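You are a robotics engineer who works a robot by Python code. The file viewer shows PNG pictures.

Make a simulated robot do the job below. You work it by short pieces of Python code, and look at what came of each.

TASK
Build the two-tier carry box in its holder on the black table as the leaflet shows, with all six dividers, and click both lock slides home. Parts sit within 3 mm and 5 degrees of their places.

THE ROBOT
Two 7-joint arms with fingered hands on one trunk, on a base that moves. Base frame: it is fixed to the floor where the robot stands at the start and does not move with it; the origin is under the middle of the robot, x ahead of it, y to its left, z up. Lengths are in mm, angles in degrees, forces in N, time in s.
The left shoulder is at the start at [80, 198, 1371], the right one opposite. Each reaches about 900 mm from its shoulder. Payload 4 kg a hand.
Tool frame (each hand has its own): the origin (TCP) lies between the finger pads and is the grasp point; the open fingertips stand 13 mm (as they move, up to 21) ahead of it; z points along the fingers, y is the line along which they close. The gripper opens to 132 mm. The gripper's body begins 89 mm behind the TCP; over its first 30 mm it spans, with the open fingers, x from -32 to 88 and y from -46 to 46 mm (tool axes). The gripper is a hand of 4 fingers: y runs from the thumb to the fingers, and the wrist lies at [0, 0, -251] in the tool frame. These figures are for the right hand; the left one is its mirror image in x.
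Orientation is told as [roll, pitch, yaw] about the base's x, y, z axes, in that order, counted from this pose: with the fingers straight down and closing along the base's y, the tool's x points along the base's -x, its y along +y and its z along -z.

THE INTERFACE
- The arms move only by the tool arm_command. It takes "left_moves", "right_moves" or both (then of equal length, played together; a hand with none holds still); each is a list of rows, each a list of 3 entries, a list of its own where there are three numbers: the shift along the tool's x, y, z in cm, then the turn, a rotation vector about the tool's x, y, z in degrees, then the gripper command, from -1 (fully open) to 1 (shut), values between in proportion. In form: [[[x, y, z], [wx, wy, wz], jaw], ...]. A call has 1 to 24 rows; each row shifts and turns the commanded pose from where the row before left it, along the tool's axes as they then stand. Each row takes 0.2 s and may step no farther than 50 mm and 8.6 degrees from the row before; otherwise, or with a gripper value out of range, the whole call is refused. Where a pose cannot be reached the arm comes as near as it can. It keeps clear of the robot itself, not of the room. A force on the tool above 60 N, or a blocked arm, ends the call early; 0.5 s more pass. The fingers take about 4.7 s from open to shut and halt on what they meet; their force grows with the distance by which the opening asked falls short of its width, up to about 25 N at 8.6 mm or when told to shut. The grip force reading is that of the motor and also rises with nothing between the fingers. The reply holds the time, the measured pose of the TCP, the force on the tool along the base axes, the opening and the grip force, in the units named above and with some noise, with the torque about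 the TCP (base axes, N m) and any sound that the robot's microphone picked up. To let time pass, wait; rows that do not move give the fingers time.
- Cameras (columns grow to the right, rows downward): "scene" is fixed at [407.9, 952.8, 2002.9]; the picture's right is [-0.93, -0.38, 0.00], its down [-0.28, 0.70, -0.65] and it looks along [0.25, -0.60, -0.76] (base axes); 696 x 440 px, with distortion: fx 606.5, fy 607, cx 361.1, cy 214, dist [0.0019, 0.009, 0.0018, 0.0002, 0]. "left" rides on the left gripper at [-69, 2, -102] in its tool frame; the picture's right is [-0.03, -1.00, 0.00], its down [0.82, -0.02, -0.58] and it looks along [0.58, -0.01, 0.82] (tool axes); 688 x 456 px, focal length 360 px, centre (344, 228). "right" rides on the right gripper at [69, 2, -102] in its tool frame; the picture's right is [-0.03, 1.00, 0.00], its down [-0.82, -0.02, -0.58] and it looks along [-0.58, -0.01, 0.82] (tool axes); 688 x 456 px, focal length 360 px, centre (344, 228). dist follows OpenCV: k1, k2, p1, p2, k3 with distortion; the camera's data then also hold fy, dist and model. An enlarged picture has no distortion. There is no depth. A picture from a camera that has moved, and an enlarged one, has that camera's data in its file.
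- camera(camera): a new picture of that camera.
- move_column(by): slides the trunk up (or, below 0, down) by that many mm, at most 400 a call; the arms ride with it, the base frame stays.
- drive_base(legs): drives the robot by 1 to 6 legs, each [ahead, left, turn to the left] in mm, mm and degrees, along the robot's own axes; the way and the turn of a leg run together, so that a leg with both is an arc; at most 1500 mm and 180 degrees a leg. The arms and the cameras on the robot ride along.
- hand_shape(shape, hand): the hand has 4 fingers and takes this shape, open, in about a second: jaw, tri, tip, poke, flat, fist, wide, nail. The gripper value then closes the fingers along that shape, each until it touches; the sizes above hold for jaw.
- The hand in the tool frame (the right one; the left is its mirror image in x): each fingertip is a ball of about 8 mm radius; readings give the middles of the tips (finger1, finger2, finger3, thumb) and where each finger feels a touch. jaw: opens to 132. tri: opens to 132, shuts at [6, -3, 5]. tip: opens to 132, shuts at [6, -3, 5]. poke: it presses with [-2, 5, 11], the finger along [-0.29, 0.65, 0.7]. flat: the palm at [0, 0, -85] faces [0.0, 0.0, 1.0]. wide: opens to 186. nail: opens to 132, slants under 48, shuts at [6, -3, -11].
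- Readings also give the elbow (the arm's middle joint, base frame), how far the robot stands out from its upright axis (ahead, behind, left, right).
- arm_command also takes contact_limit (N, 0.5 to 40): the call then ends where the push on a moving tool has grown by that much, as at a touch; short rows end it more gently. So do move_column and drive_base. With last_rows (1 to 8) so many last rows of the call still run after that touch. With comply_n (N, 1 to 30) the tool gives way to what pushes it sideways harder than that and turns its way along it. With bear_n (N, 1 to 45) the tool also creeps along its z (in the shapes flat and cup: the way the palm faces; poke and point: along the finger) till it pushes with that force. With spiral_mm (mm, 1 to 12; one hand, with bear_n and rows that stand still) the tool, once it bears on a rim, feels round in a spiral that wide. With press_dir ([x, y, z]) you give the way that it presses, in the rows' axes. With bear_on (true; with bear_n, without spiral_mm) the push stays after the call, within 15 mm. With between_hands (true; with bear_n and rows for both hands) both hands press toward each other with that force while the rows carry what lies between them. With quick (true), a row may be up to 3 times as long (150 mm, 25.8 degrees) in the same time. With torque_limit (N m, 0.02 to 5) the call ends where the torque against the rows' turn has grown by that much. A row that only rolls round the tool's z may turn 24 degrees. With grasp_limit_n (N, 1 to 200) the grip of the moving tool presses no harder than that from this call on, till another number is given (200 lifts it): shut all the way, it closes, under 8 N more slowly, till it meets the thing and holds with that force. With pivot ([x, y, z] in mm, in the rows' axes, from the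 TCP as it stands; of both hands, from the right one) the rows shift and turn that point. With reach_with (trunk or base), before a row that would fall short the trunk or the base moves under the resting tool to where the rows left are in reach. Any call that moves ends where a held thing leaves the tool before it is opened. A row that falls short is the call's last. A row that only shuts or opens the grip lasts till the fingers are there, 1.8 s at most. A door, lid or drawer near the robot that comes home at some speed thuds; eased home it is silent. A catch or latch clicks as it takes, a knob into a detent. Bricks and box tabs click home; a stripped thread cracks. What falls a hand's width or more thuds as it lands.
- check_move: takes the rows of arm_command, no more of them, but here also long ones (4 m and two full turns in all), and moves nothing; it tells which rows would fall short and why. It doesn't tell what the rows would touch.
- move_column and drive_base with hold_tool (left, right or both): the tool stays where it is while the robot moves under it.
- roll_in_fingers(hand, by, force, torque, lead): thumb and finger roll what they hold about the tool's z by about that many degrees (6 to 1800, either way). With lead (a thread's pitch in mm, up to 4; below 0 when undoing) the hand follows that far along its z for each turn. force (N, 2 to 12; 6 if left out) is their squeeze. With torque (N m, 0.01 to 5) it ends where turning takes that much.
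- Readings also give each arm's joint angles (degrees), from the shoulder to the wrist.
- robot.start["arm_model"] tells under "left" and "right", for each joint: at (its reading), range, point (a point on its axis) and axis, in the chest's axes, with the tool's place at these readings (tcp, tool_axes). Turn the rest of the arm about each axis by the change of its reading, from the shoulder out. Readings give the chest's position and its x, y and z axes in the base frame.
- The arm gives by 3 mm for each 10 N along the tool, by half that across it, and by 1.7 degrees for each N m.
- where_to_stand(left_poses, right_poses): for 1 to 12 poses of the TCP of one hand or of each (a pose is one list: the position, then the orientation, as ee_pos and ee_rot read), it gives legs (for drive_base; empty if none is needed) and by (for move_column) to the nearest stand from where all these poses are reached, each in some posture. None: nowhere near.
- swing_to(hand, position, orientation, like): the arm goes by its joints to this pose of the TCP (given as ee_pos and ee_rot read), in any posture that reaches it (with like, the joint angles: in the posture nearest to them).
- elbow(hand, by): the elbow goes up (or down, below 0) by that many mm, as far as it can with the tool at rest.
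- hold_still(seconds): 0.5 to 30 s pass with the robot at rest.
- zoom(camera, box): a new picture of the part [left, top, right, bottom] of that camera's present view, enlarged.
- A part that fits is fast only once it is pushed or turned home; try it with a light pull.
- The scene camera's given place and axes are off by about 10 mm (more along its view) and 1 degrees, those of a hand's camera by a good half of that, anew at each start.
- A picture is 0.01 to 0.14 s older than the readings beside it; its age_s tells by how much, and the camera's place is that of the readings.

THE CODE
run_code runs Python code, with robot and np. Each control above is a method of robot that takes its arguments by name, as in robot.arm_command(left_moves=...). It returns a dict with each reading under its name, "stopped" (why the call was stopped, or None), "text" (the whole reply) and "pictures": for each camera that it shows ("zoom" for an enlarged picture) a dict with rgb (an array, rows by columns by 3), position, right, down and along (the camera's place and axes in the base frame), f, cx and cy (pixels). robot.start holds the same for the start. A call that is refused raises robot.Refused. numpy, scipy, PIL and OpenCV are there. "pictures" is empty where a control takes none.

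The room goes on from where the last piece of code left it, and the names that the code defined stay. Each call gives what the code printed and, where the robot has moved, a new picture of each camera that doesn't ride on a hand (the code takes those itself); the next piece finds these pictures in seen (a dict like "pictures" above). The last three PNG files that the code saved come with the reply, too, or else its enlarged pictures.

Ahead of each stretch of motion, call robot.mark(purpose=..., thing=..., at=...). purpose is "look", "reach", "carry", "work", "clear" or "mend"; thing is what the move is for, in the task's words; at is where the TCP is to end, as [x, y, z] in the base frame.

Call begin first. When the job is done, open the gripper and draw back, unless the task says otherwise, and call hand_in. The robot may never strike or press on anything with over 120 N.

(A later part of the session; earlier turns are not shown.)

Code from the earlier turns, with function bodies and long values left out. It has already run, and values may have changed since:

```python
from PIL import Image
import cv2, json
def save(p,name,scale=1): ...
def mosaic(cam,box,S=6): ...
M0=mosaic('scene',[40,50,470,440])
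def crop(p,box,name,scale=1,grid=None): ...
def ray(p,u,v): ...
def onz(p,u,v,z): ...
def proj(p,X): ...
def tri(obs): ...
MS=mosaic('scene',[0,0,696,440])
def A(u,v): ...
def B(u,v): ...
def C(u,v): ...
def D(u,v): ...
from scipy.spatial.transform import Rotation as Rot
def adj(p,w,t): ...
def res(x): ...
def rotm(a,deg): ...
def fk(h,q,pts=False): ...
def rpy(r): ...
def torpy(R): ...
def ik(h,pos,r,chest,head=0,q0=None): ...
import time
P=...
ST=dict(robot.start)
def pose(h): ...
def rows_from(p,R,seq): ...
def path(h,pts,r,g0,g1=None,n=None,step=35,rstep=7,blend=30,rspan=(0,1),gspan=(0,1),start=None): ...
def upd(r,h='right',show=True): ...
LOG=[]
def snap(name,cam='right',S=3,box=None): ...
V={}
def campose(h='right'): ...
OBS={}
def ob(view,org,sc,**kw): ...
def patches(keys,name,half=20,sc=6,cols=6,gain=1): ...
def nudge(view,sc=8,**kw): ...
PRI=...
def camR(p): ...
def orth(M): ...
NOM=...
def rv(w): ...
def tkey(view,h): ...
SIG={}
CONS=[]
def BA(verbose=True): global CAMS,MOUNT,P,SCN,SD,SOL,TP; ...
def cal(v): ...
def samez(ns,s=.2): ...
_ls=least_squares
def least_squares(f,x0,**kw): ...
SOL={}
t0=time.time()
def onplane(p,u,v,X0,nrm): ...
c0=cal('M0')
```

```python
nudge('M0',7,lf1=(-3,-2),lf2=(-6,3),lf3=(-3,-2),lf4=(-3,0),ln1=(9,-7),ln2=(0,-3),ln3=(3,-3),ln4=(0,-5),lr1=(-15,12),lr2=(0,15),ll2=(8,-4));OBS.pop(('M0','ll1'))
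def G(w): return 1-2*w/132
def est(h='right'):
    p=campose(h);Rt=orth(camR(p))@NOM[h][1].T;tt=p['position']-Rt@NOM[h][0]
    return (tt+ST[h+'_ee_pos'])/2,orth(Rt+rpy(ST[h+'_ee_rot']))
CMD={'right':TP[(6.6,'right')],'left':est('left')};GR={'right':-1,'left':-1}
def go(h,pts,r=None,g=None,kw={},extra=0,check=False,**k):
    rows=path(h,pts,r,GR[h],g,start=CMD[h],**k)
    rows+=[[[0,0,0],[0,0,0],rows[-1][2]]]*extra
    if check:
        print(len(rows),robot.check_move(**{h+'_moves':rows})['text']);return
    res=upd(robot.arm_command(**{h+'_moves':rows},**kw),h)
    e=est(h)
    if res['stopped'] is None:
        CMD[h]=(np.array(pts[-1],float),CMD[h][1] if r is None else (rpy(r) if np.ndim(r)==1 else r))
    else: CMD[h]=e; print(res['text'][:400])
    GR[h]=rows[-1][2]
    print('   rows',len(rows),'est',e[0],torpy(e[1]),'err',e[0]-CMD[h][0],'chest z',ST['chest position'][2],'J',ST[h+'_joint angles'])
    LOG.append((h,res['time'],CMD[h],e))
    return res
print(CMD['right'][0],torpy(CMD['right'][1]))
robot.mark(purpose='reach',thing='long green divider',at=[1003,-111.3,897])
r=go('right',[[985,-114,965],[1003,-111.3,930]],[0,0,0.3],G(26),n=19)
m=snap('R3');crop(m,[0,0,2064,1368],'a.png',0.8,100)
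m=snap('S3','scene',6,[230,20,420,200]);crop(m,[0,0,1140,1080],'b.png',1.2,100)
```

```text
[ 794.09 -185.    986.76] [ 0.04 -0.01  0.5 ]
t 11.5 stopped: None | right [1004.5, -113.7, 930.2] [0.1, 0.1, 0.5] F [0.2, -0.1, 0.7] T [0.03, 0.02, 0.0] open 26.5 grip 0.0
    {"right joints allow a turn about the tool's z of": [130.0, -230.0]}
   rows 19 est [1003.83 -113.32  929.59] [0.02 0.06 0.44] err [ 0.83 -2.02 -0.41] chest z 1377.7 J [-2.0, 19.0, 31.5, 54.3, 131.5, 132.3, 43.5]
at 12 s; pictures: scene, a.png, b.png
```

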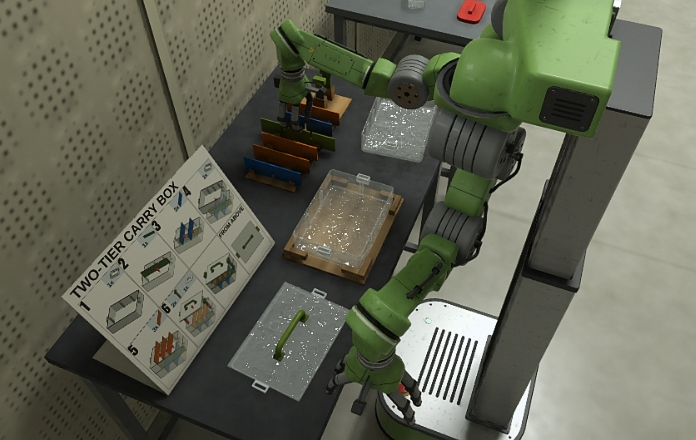

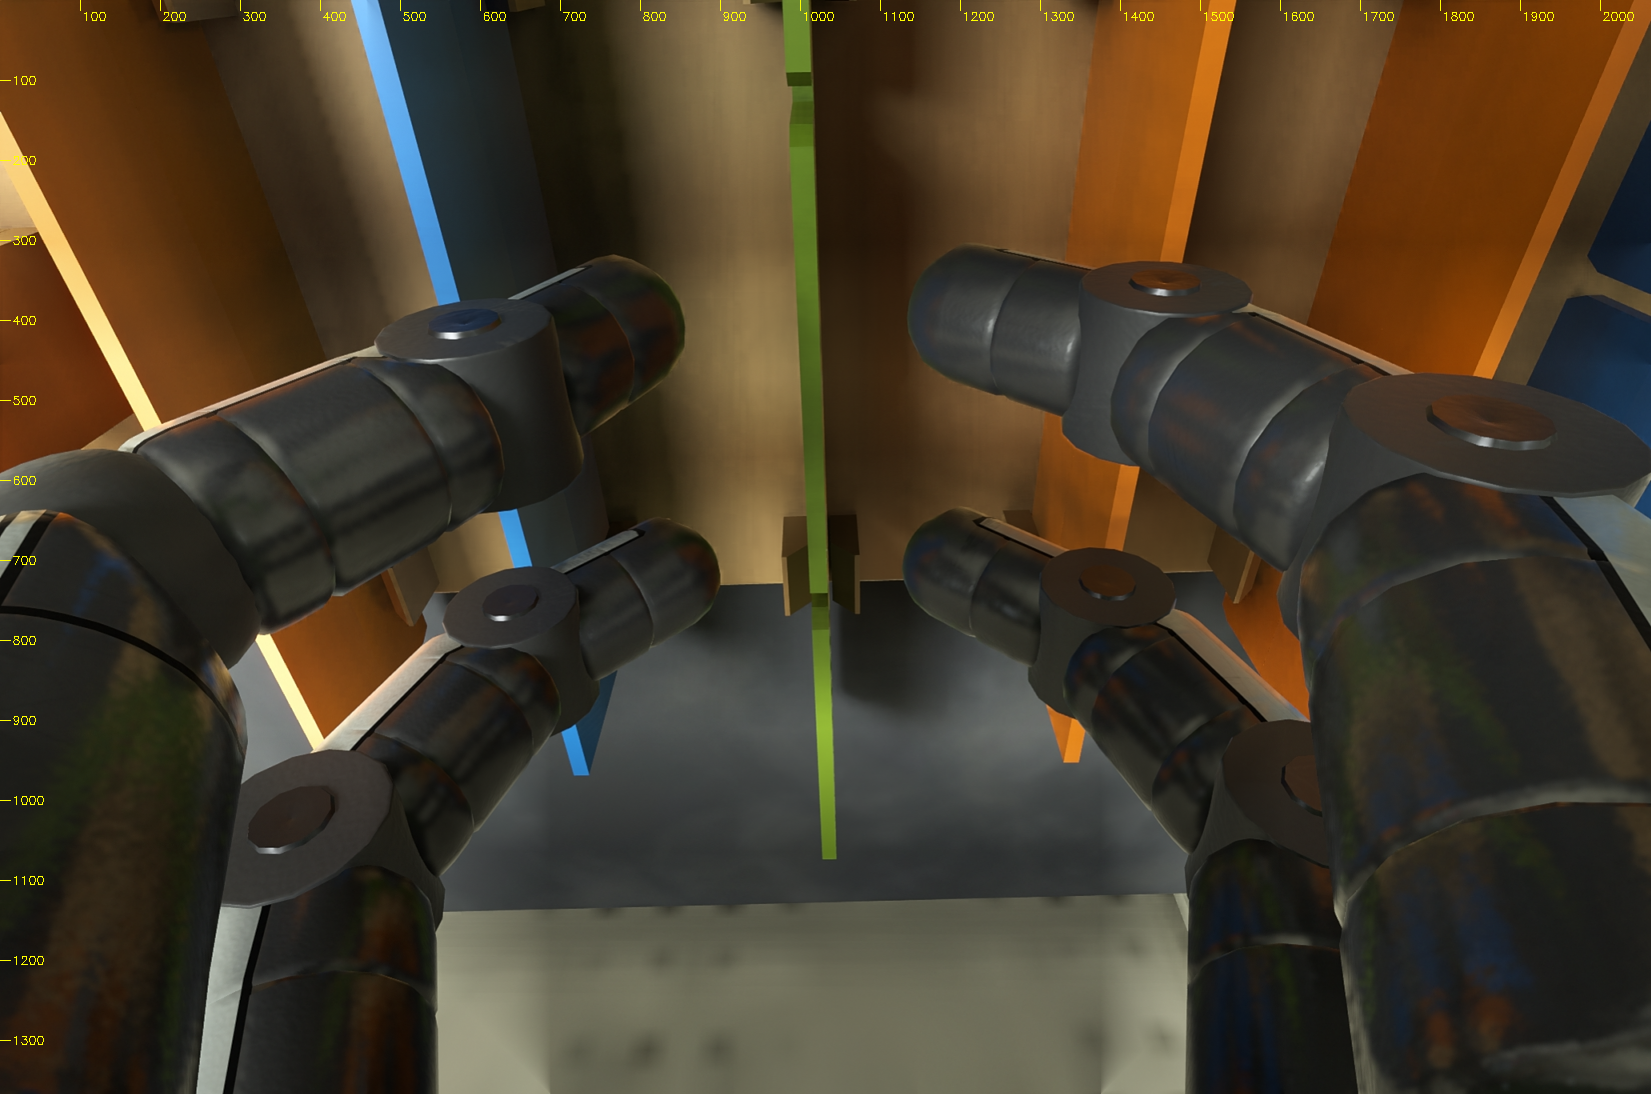

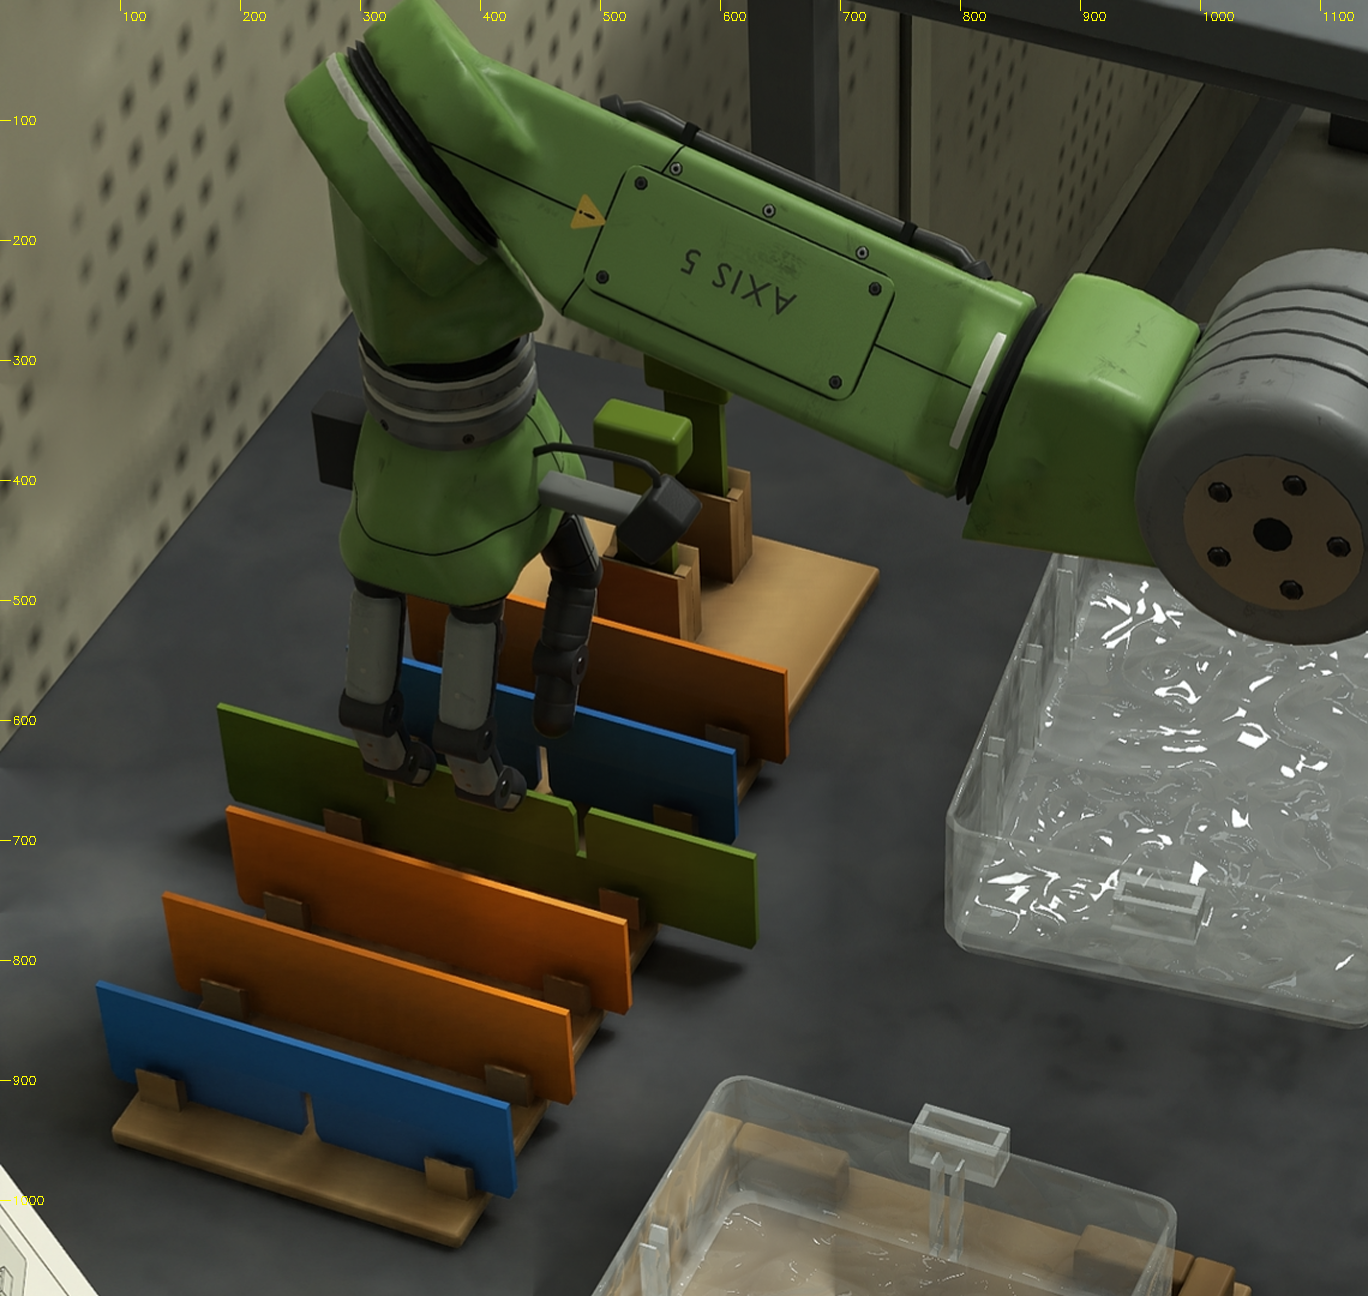

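```python
ob('R3',(0,0),.8,d3f=(829,859),d4f=(582,775),d2f=(1072,762),n1a=(798,72),n1b=(802,146),n2a=(820,594),n2b=(822,629))
ob('S3',(0,0),1.2,R_s1=(375,418),R_s2=(468,438))
patches([k for k in OBS if k[0] in('R3','S3')],'a.png',24,6,cols=5)
CONS.append(samez(['lf1','lf2','lf3','lf4','ln1','ln2','ln3','ln4','lr1','lr2','ll1','ll2']))
PRI['lr1']=([776,0,915],np.array([100,100,5]))
BA()
for n in ('d3n','d3f','lr1','lr2','ll2','lf1','lf2','lf3','lf4','ln1','ln2','ln3','ln4'): print(n,P[n],SD[n])
t,R=TP[(ST['time'],'right')];print(t,torpy(R),R.T@(P['d3n']-t),R.T@(P['d3f']-t));print(ST['right_fingertips'])
```

```text
cost 38.3 rms 0.51 bad [(('S2', 'R_s1'), [-2.6, -0.9]), (('S3', 'R_s1'), [1.2, 3.7])]
scene [ 0.55  1.14 -0.53  1.38 16.41 14.96] [0.12 0.11 0.11 3.66 2.56 3.75]
right [ -0.74   0.41   0.45 -13.18   0.84   5.68] [0.12 0.09 0.1  0.64 0.7  0.8 ]
left [ 0.  0.  0. -0.  0. -0.] [0.5 0.5 0.5 5.  5.  5. ]
(6.6, 'right') [-0.06 -0.08 -0.    0.83 -0.49 -1.2 ] [0.06 0.05 0.05 0.45 0.44 0.48]
(0.0, 'right') [ 0.05  0.03  0.03 -0.64  0.5  -0.15] [0.06 0.06 0.06 0.71 0.6  0.54]
(0.0, 'left') [-0.   -0.    0.   -0.04  0.27 -0.18] [0.09 0.09 0.09 0.79 0.82 0.86]
(11.5, 'right') [-0.06  0.02 -0.06 -1.05  0.87 -0.66] [0.07 0.06 0.06 0.59 0.57 0.51]
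d3n [ 893.15 -112.6   906.75] [0.83 0.79 0.9 ]
d3f [1115.05 -112.12  906.78] [1.14 0.93 0.92]
lr1 [773.51  10.15 914.95] [1.83 4.45 4.99]
lr2 [764.28  10.04 914.95] [1.79 4.45 5.  ]
ll2 [764.38 228.03 914.95] [1.88 3.51 5.  ]
lf1 [848.24  75.3  914.95] [2.18 4.17 5.  ]
lf2 [848.44  84.64 914.95] [2.18 4.13 5.  ]
lf3 [848.44 154.87 914.95] [2.21 3.83 5.  ]
lf4 [848.39 164.33 914.95] [2.21 3.79 5.  ]
ln1 [689.41  75.06 914.95] [1.49 4.16 5.  ]
ln2 [689.49  84.17 914.95] [1.5  4.12 5.  ]
ln3 [689.59 154.68 914.95] [1.53 3.82 5.  ]
ln4 [689.53 164.   914.95] [1.54 3.78 5.  ]
[1003.45 -112.83  929.54] [0.04 0.12 0.44] [110.25   1.06  23.02] [-111.65   -0.17   22.53]
[[18.1, 20.6, 4.7], [-17.6, 21.2, 4.7], [-18.1, -21.1, 4.8], [18.2, -21.2, 5.1]]
at 12 s; pictures: a.png
```

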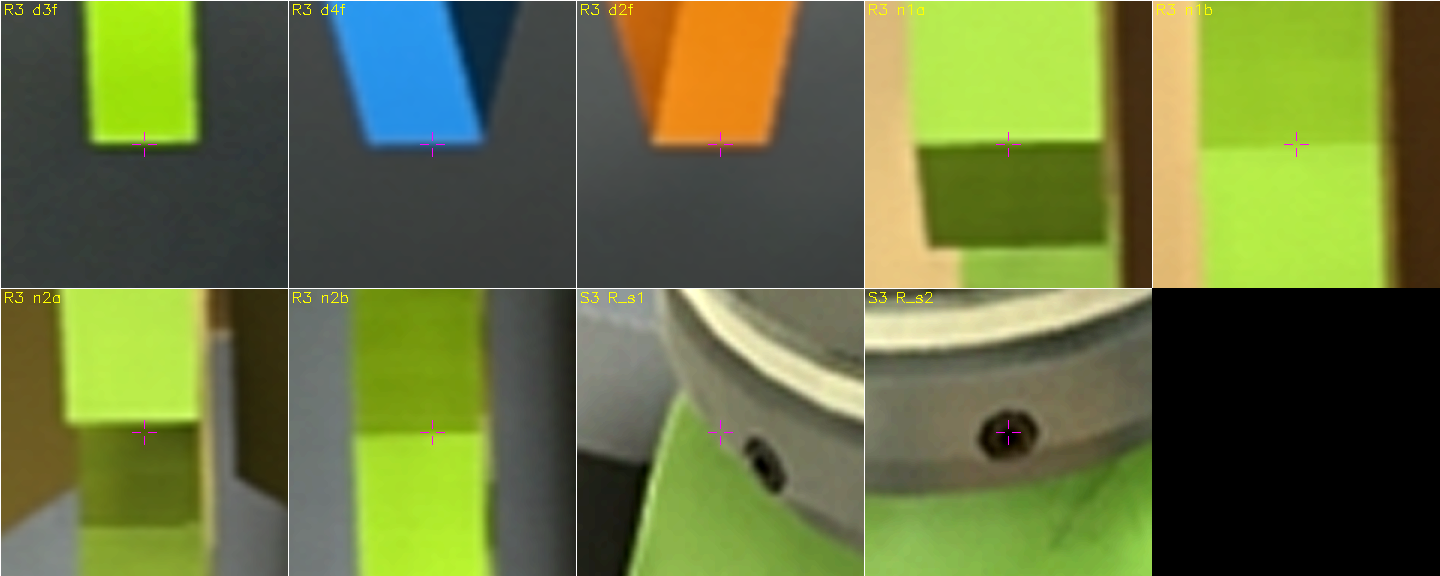

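```python
nudge('S3',6,R_s1=(44,34),R_s2=(0,3));nudge('R3',6,d4f=(-5,0),d2f=(-10,0),n1b=(-9,2),n2a=(-11,-10),n2b=(-12,0))
BA()
t,R=TP[(ST['time'],'right')];print(t,torpy(R),R.T@(P['d3n']-t),R.T@(P['d3f']-t))
def dpose(i):
    a,b=P['d%dn'%i],P['d%df'%i];return (a+b)/2,np.degrees(np.arctan2(b[1]-a[1],b[0]-a[0])),np.linalg.norm(a-b)
for i in range(6): print(dpose(i))
CMD['right']=(t,R)
c,yw,_=dpose(3)
r=go('right',[c-[0,0,9]],[0,0,yw],G(13),n=4)
r=go('right',[c-[0,0,9]],None,1,n=1,extra=1)
print(r['right_fingertips'])
m=snap('R4');crop(m,[0,0,2064,1368],'a.png',0.8,100)
```

```text
cost 23.0 rms 0.25 bad []
scene [ 0.5   1.03 -0.49 -1.07 15.72 12.2 ] [0.12 0.11 0.11 3.6  2.54 3.63]
right [ -0.7    0.4    0.45 -13.1    0.92   5.48] [0.12 0.09 0.1  0.64 0.7  0.79]
left [-0. -0.  0.  0.  0.  0.] [0.5 0.5 0.5 5.  5.  5. ]
(6.6, 'right') [-0.05 -0.03 -0.01  0.95 -0.55 -1.03] [0.06 0.05 0.05 0.45 0.44 0.47]
(0.0, 'right') [ 0.06  0.02  0.03 -0.65  0.58 -0.24] [0.06 0.06 0.06 0.7  0.6  0.54]
(0.0, 'left') [-0.   -0.    0.   -0.12  0.22 -0.16] [0.09 0.09 0.09 0.79 0.82 0.86]
(11.5, 'right') [-0.08 -0.02 -0.05 -1.11  0.86 -0.72] [0.07 0.06 0.06 0.59 0.58 0.51]
[1003.39 -112.84  929.48] [0.02 0.08 0.45] [110.24   0.98  22.55] [-111.5    -0.22   22.22]
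(array([1004.05,   37.18,  907.07]), np.float64(0.18659950988573837), np.float64(161.89824605016278))
(array([1004.15,  -12.68,  907.08]), np.float64(0.24368418435446942), np.float64(161.8854411569554))
(array([1004.  ,  -62.56,  907.06]), np.float64(0.13632126926062993), np.float64(161.95681931835324))
(array([1003.99, -112.44,  907.1 ]), np.float64(0.14174252636906737), np.float64(221.74712434336845))
(array([1004.07, -162.27,  907.07]), np.float64(0.16437253166926208), np.float64(161.86827055420045))
(array([1004.1 , -212.07,  907.05]), np.float64(0.12703074572366405), np.float64(161.94427247823006))
t 12.8 stopped: None | right [1005.5, -112.3, 898.9] [0.0, 0.2, -0.1] F [0.3, -0.3, -0.7] T [0.01, 0.01, -0.03] open 11.2 grip 0.1
    {'right_touch': [[17.4, 0.1, 2.1], [-18.4, 0.9, 2.4], [-18.2, -1.6, 2.9], [19.1, -3.2, 2.5]], "right joints allow a turn about the tool's z of": [120.0, -230.0]}
   rows 4 est [1005.97 -111.81  898.93] [-0.04  0.12 -0.12] err [1.98 0.63 0.83] chest z 1372.1 J [-2.2, 20.4, 26.9, 54.1, 135.0, 126.8, 47.8]
t 13.8 stopped: None | right [1005.5, -112.4, 899.1] [0.0, 0.1, -0.1] F [-0.1, -0.6, 0.6] T [-0.02, 0.02, -0.03] open 7.4 grip 25.5
    {'left_mean force': [0.1, -0.08, 0.08], 'right_mean force': [-0.32, 0.02, 0.09], 'right_touch': [[18.1, 1.3, 1.7], [-17.6, 0.8, 3.5], [-17.5, -1.8, 3.2], [18.5, -1.9, 3.2]], "right joints allow a turn about the tool's z of": [120.0, -230.0]}
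   rows 2 est [1005.96 -111.91  899.16] [-0.04  0.04 -0.12] err [1.97 0.53 1.07] chest z 1372.1 J [-2.2, 20.3, 27.0, 54.1, 135.0, 126.8, 47.8]
[[17.9, 6.1, 2.5], [-17.5, 5.9, 2.4], [-17.6, -5.8, 2.9], [18.1, -7.6, 2.5]]
at 14 s; pictures: scene, a.png
```

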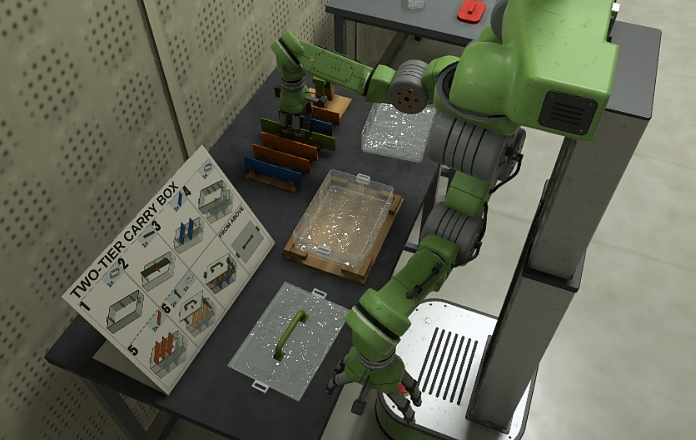

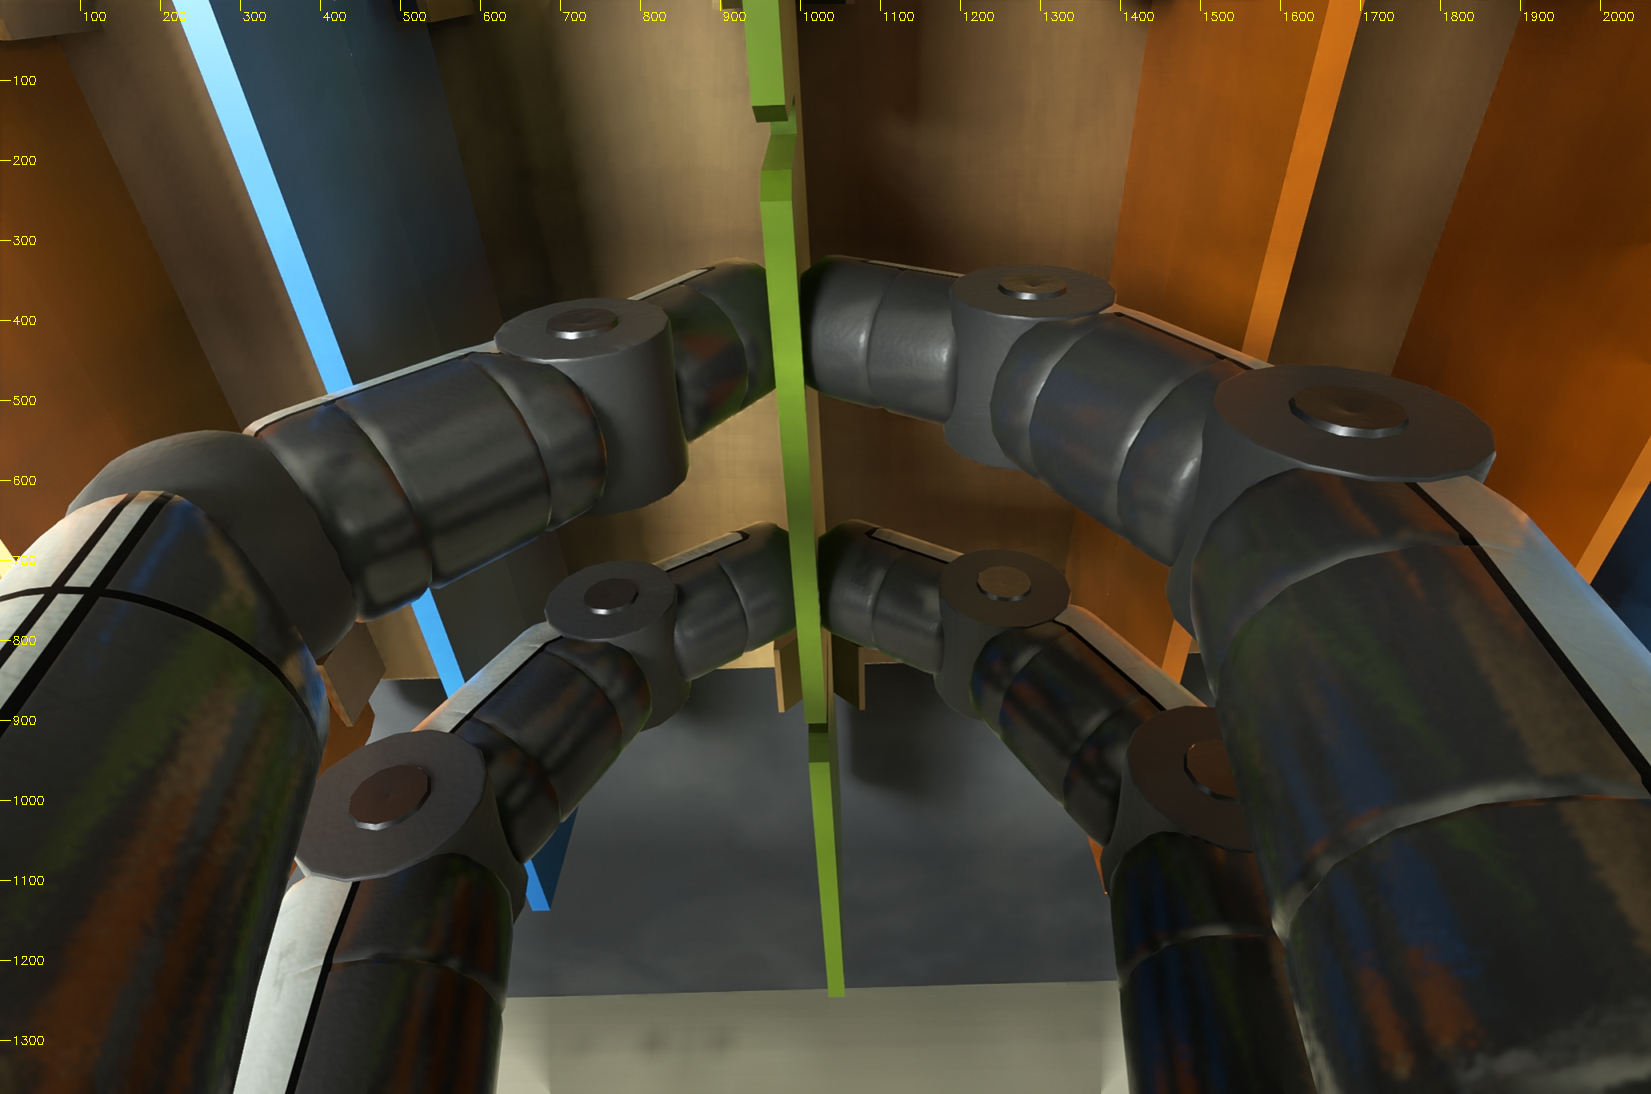

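```python
robot.mark(purpose='carry',thing='long green divider',at=[769,119,905])
c=CMD['right'][0]
r=go('right',[[c[0],c[1],988],[800,35,988]],[0,0,85],rspan=(0.22,1),blend=35)
print(r['right_fingertips'])
m=snap('R5');crop(m,[0,0,2064,1368],'a.png',0.8,100)
m=snap('S5','scene',6,[270,40,440,290]);crop(m,[0,0,1020,1500],'b.png',1,100)
```

```text
t 17.5 stopped: None | right [800.8, 35.8, 988.3] [-0.1, 0.1, 84.7] F [0.0, 0.1, -0.1] T [0.0, 0.01, 0.0] open 7.4 grip 24.8
    {'right_touch': [[18.2, 1.2, 2.0], [-18.6, 0.7, 3.0], [-17.9, -2.2, 3.1], [19.3, -2.1, 3.5]], "right joints allow a turn about the tool's z of": [210.0, -150.0]}
   rows 16 est [801.16  36.31 988.11] [-0.13  0.04 84.67] err [1.16 1.31 0.11] chest z 1374.6 J [-28.5, -33.9, 83.6, 63.1, 119.8, 148.0, -26.0]
[[18.2, 4.5, 1.9], [-17.5, 5.9, 2.4], [-17.6, -5.8, 2.9], [18.1, -7.6, 2.5]]
at 17 s; pictures: scene, a.png, b.png
```

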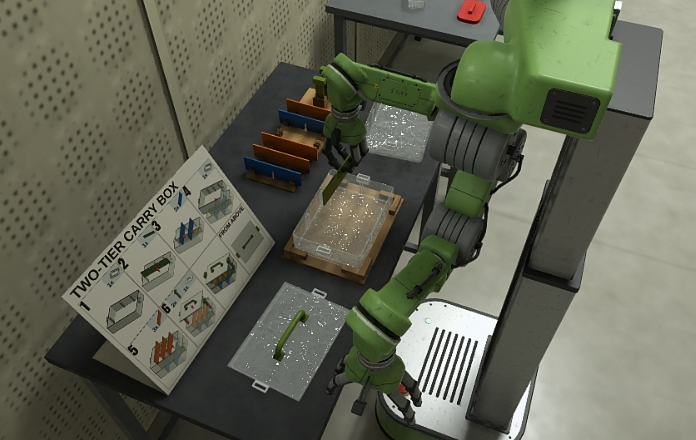

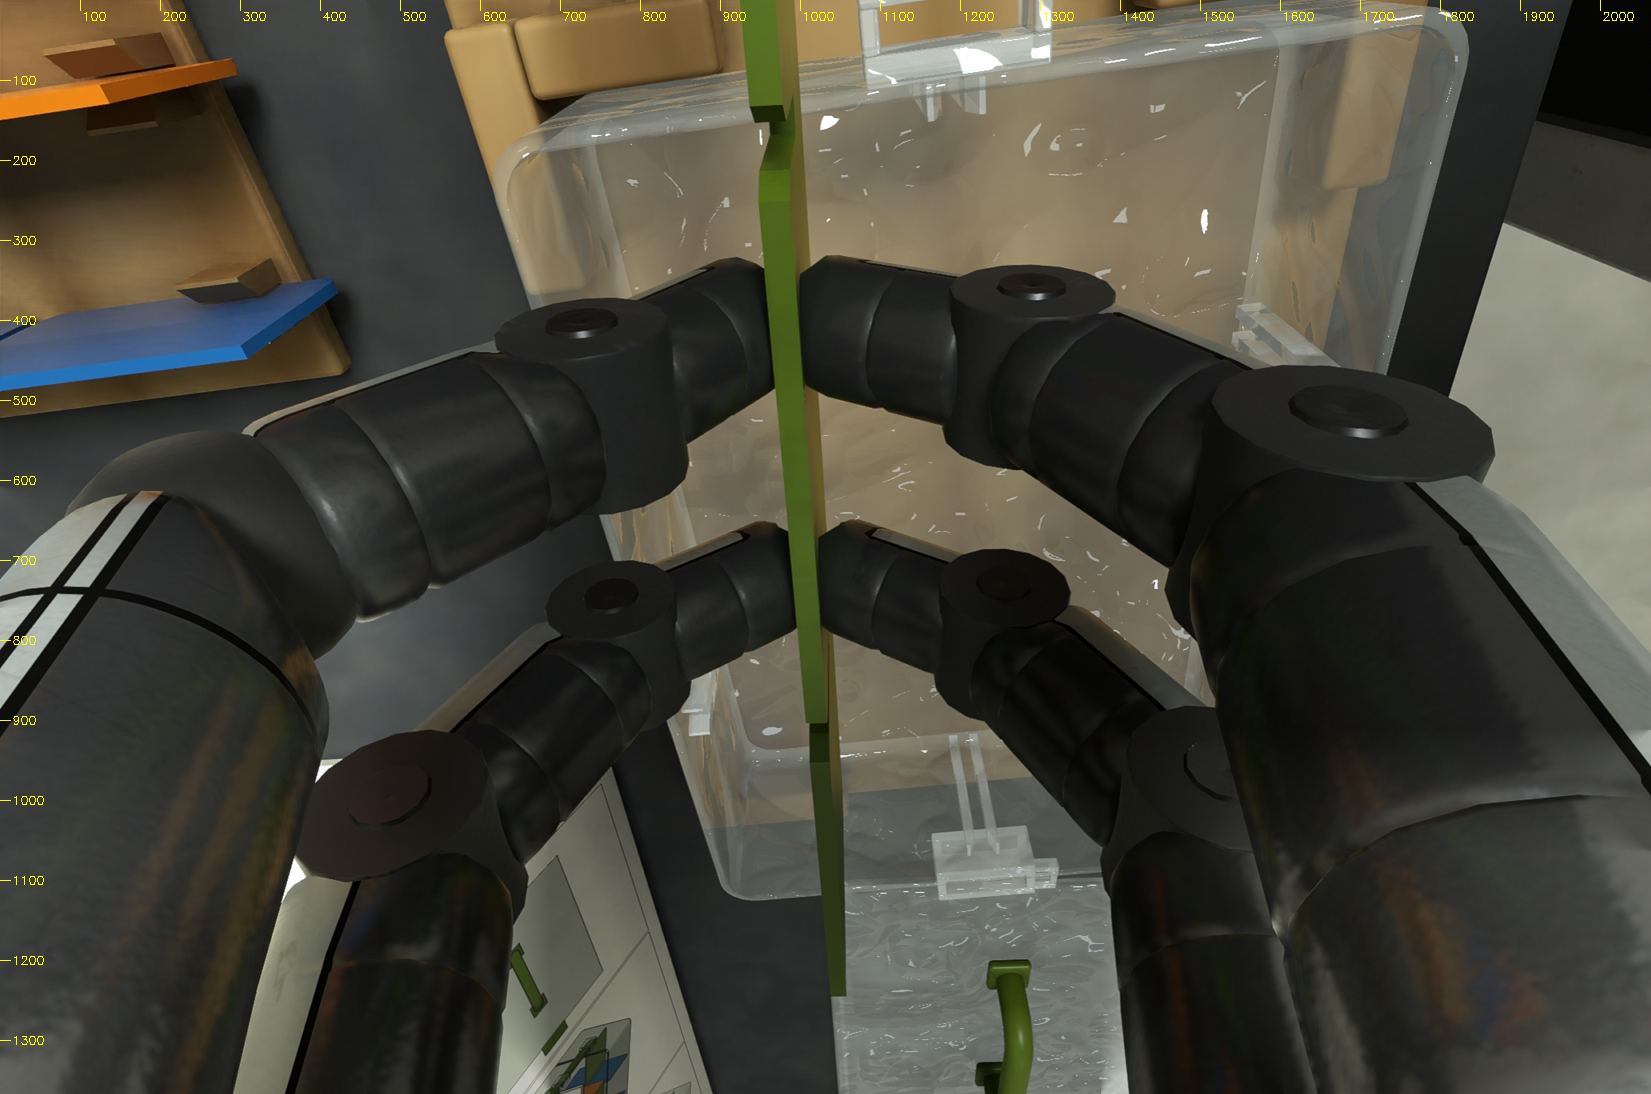

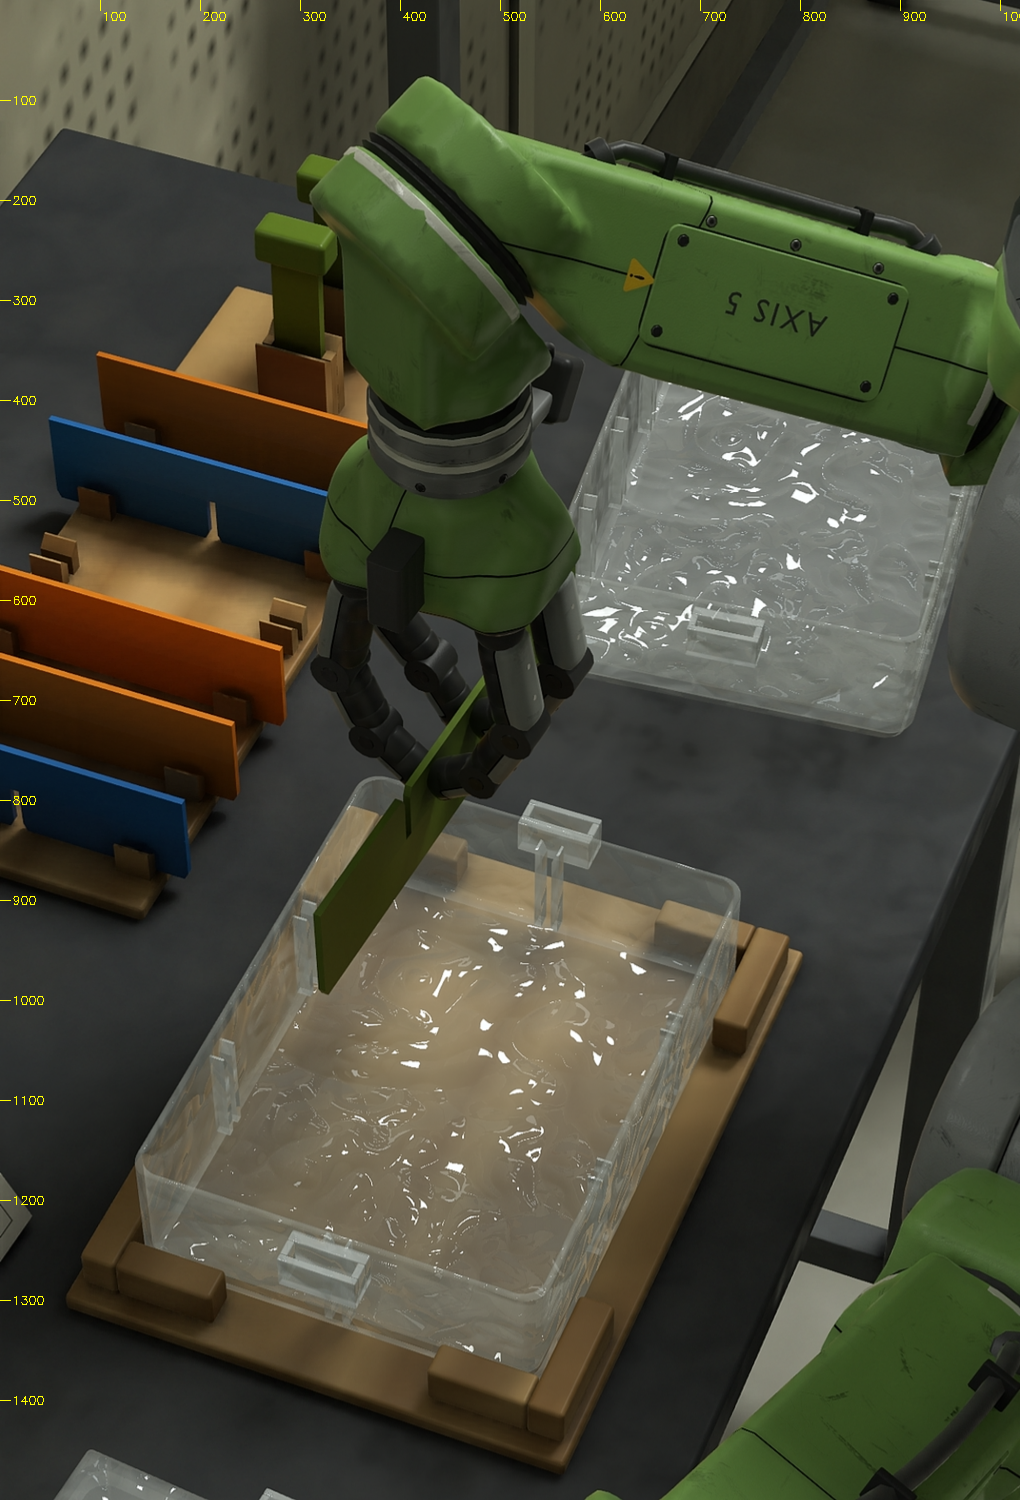

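```python
def multi(items,name,cols=2):
    T=[]
    for v,(x0,y0),w,h,sc in items:
        im=V[v]['rgb'];Mx=np.array([[sc,0,(.5-x0)*sc-.5],[0,sc,(.5-y0)*sc-.5]])
        t=cv2.warpAffine(im,Mx,(int(w*sc),int(h*sc)),flags=cv2.INTER_CUBIC).astype(np.float32)
        lo,hi=np.percentile(t,[1,98]);t=np.clip((t-lo)/(hi-lo+1e-6)*230+10,0,255).astype(np.uint8);T.append(t)
    while len(T)%cols: T.append(np.zeros_like(T[0]))
    Image.fromarray(np.vstack([np.hstack(T[i:i+cols]) for i in range(0,len(T),cols)])).save(name)
    MULTI[name]=(items,cols,T[0].shape)
MULTI={}
def mpt(name,u,v):
    items,cols,(H,W,_)=MULTI[name];it=items[int(v//H)*cols+int(u//W)]
    return it[0],np.array([it[1][0]+(u%W+.5)/it[4]-.5,it[1][1]+(v%H+.5)/it[4]-.5])
def mob(name,lst):
    for n,u,v in lst: vw,uv=mpt(name,u,v);OBS[(vw,n)]=uv
multi([('R5',(1060,0),280,200,3),('R5',(1140,1000),210,150,4),('R5',(1140,880),210,150,4),('R5',(800,820),210,150,4)],'a.png')
multi([('S5',(270,890),120,120,6),('S5',(360,750),120,120,6),('R4',(880,90),180,180,4),('R4',(940,860),180,180,4),('R4',(960,1120),180,180,4),('R4',(600,1030),180,180,4)],'b.png',3)
```

```text
at 17 s; pictures: a.png
```

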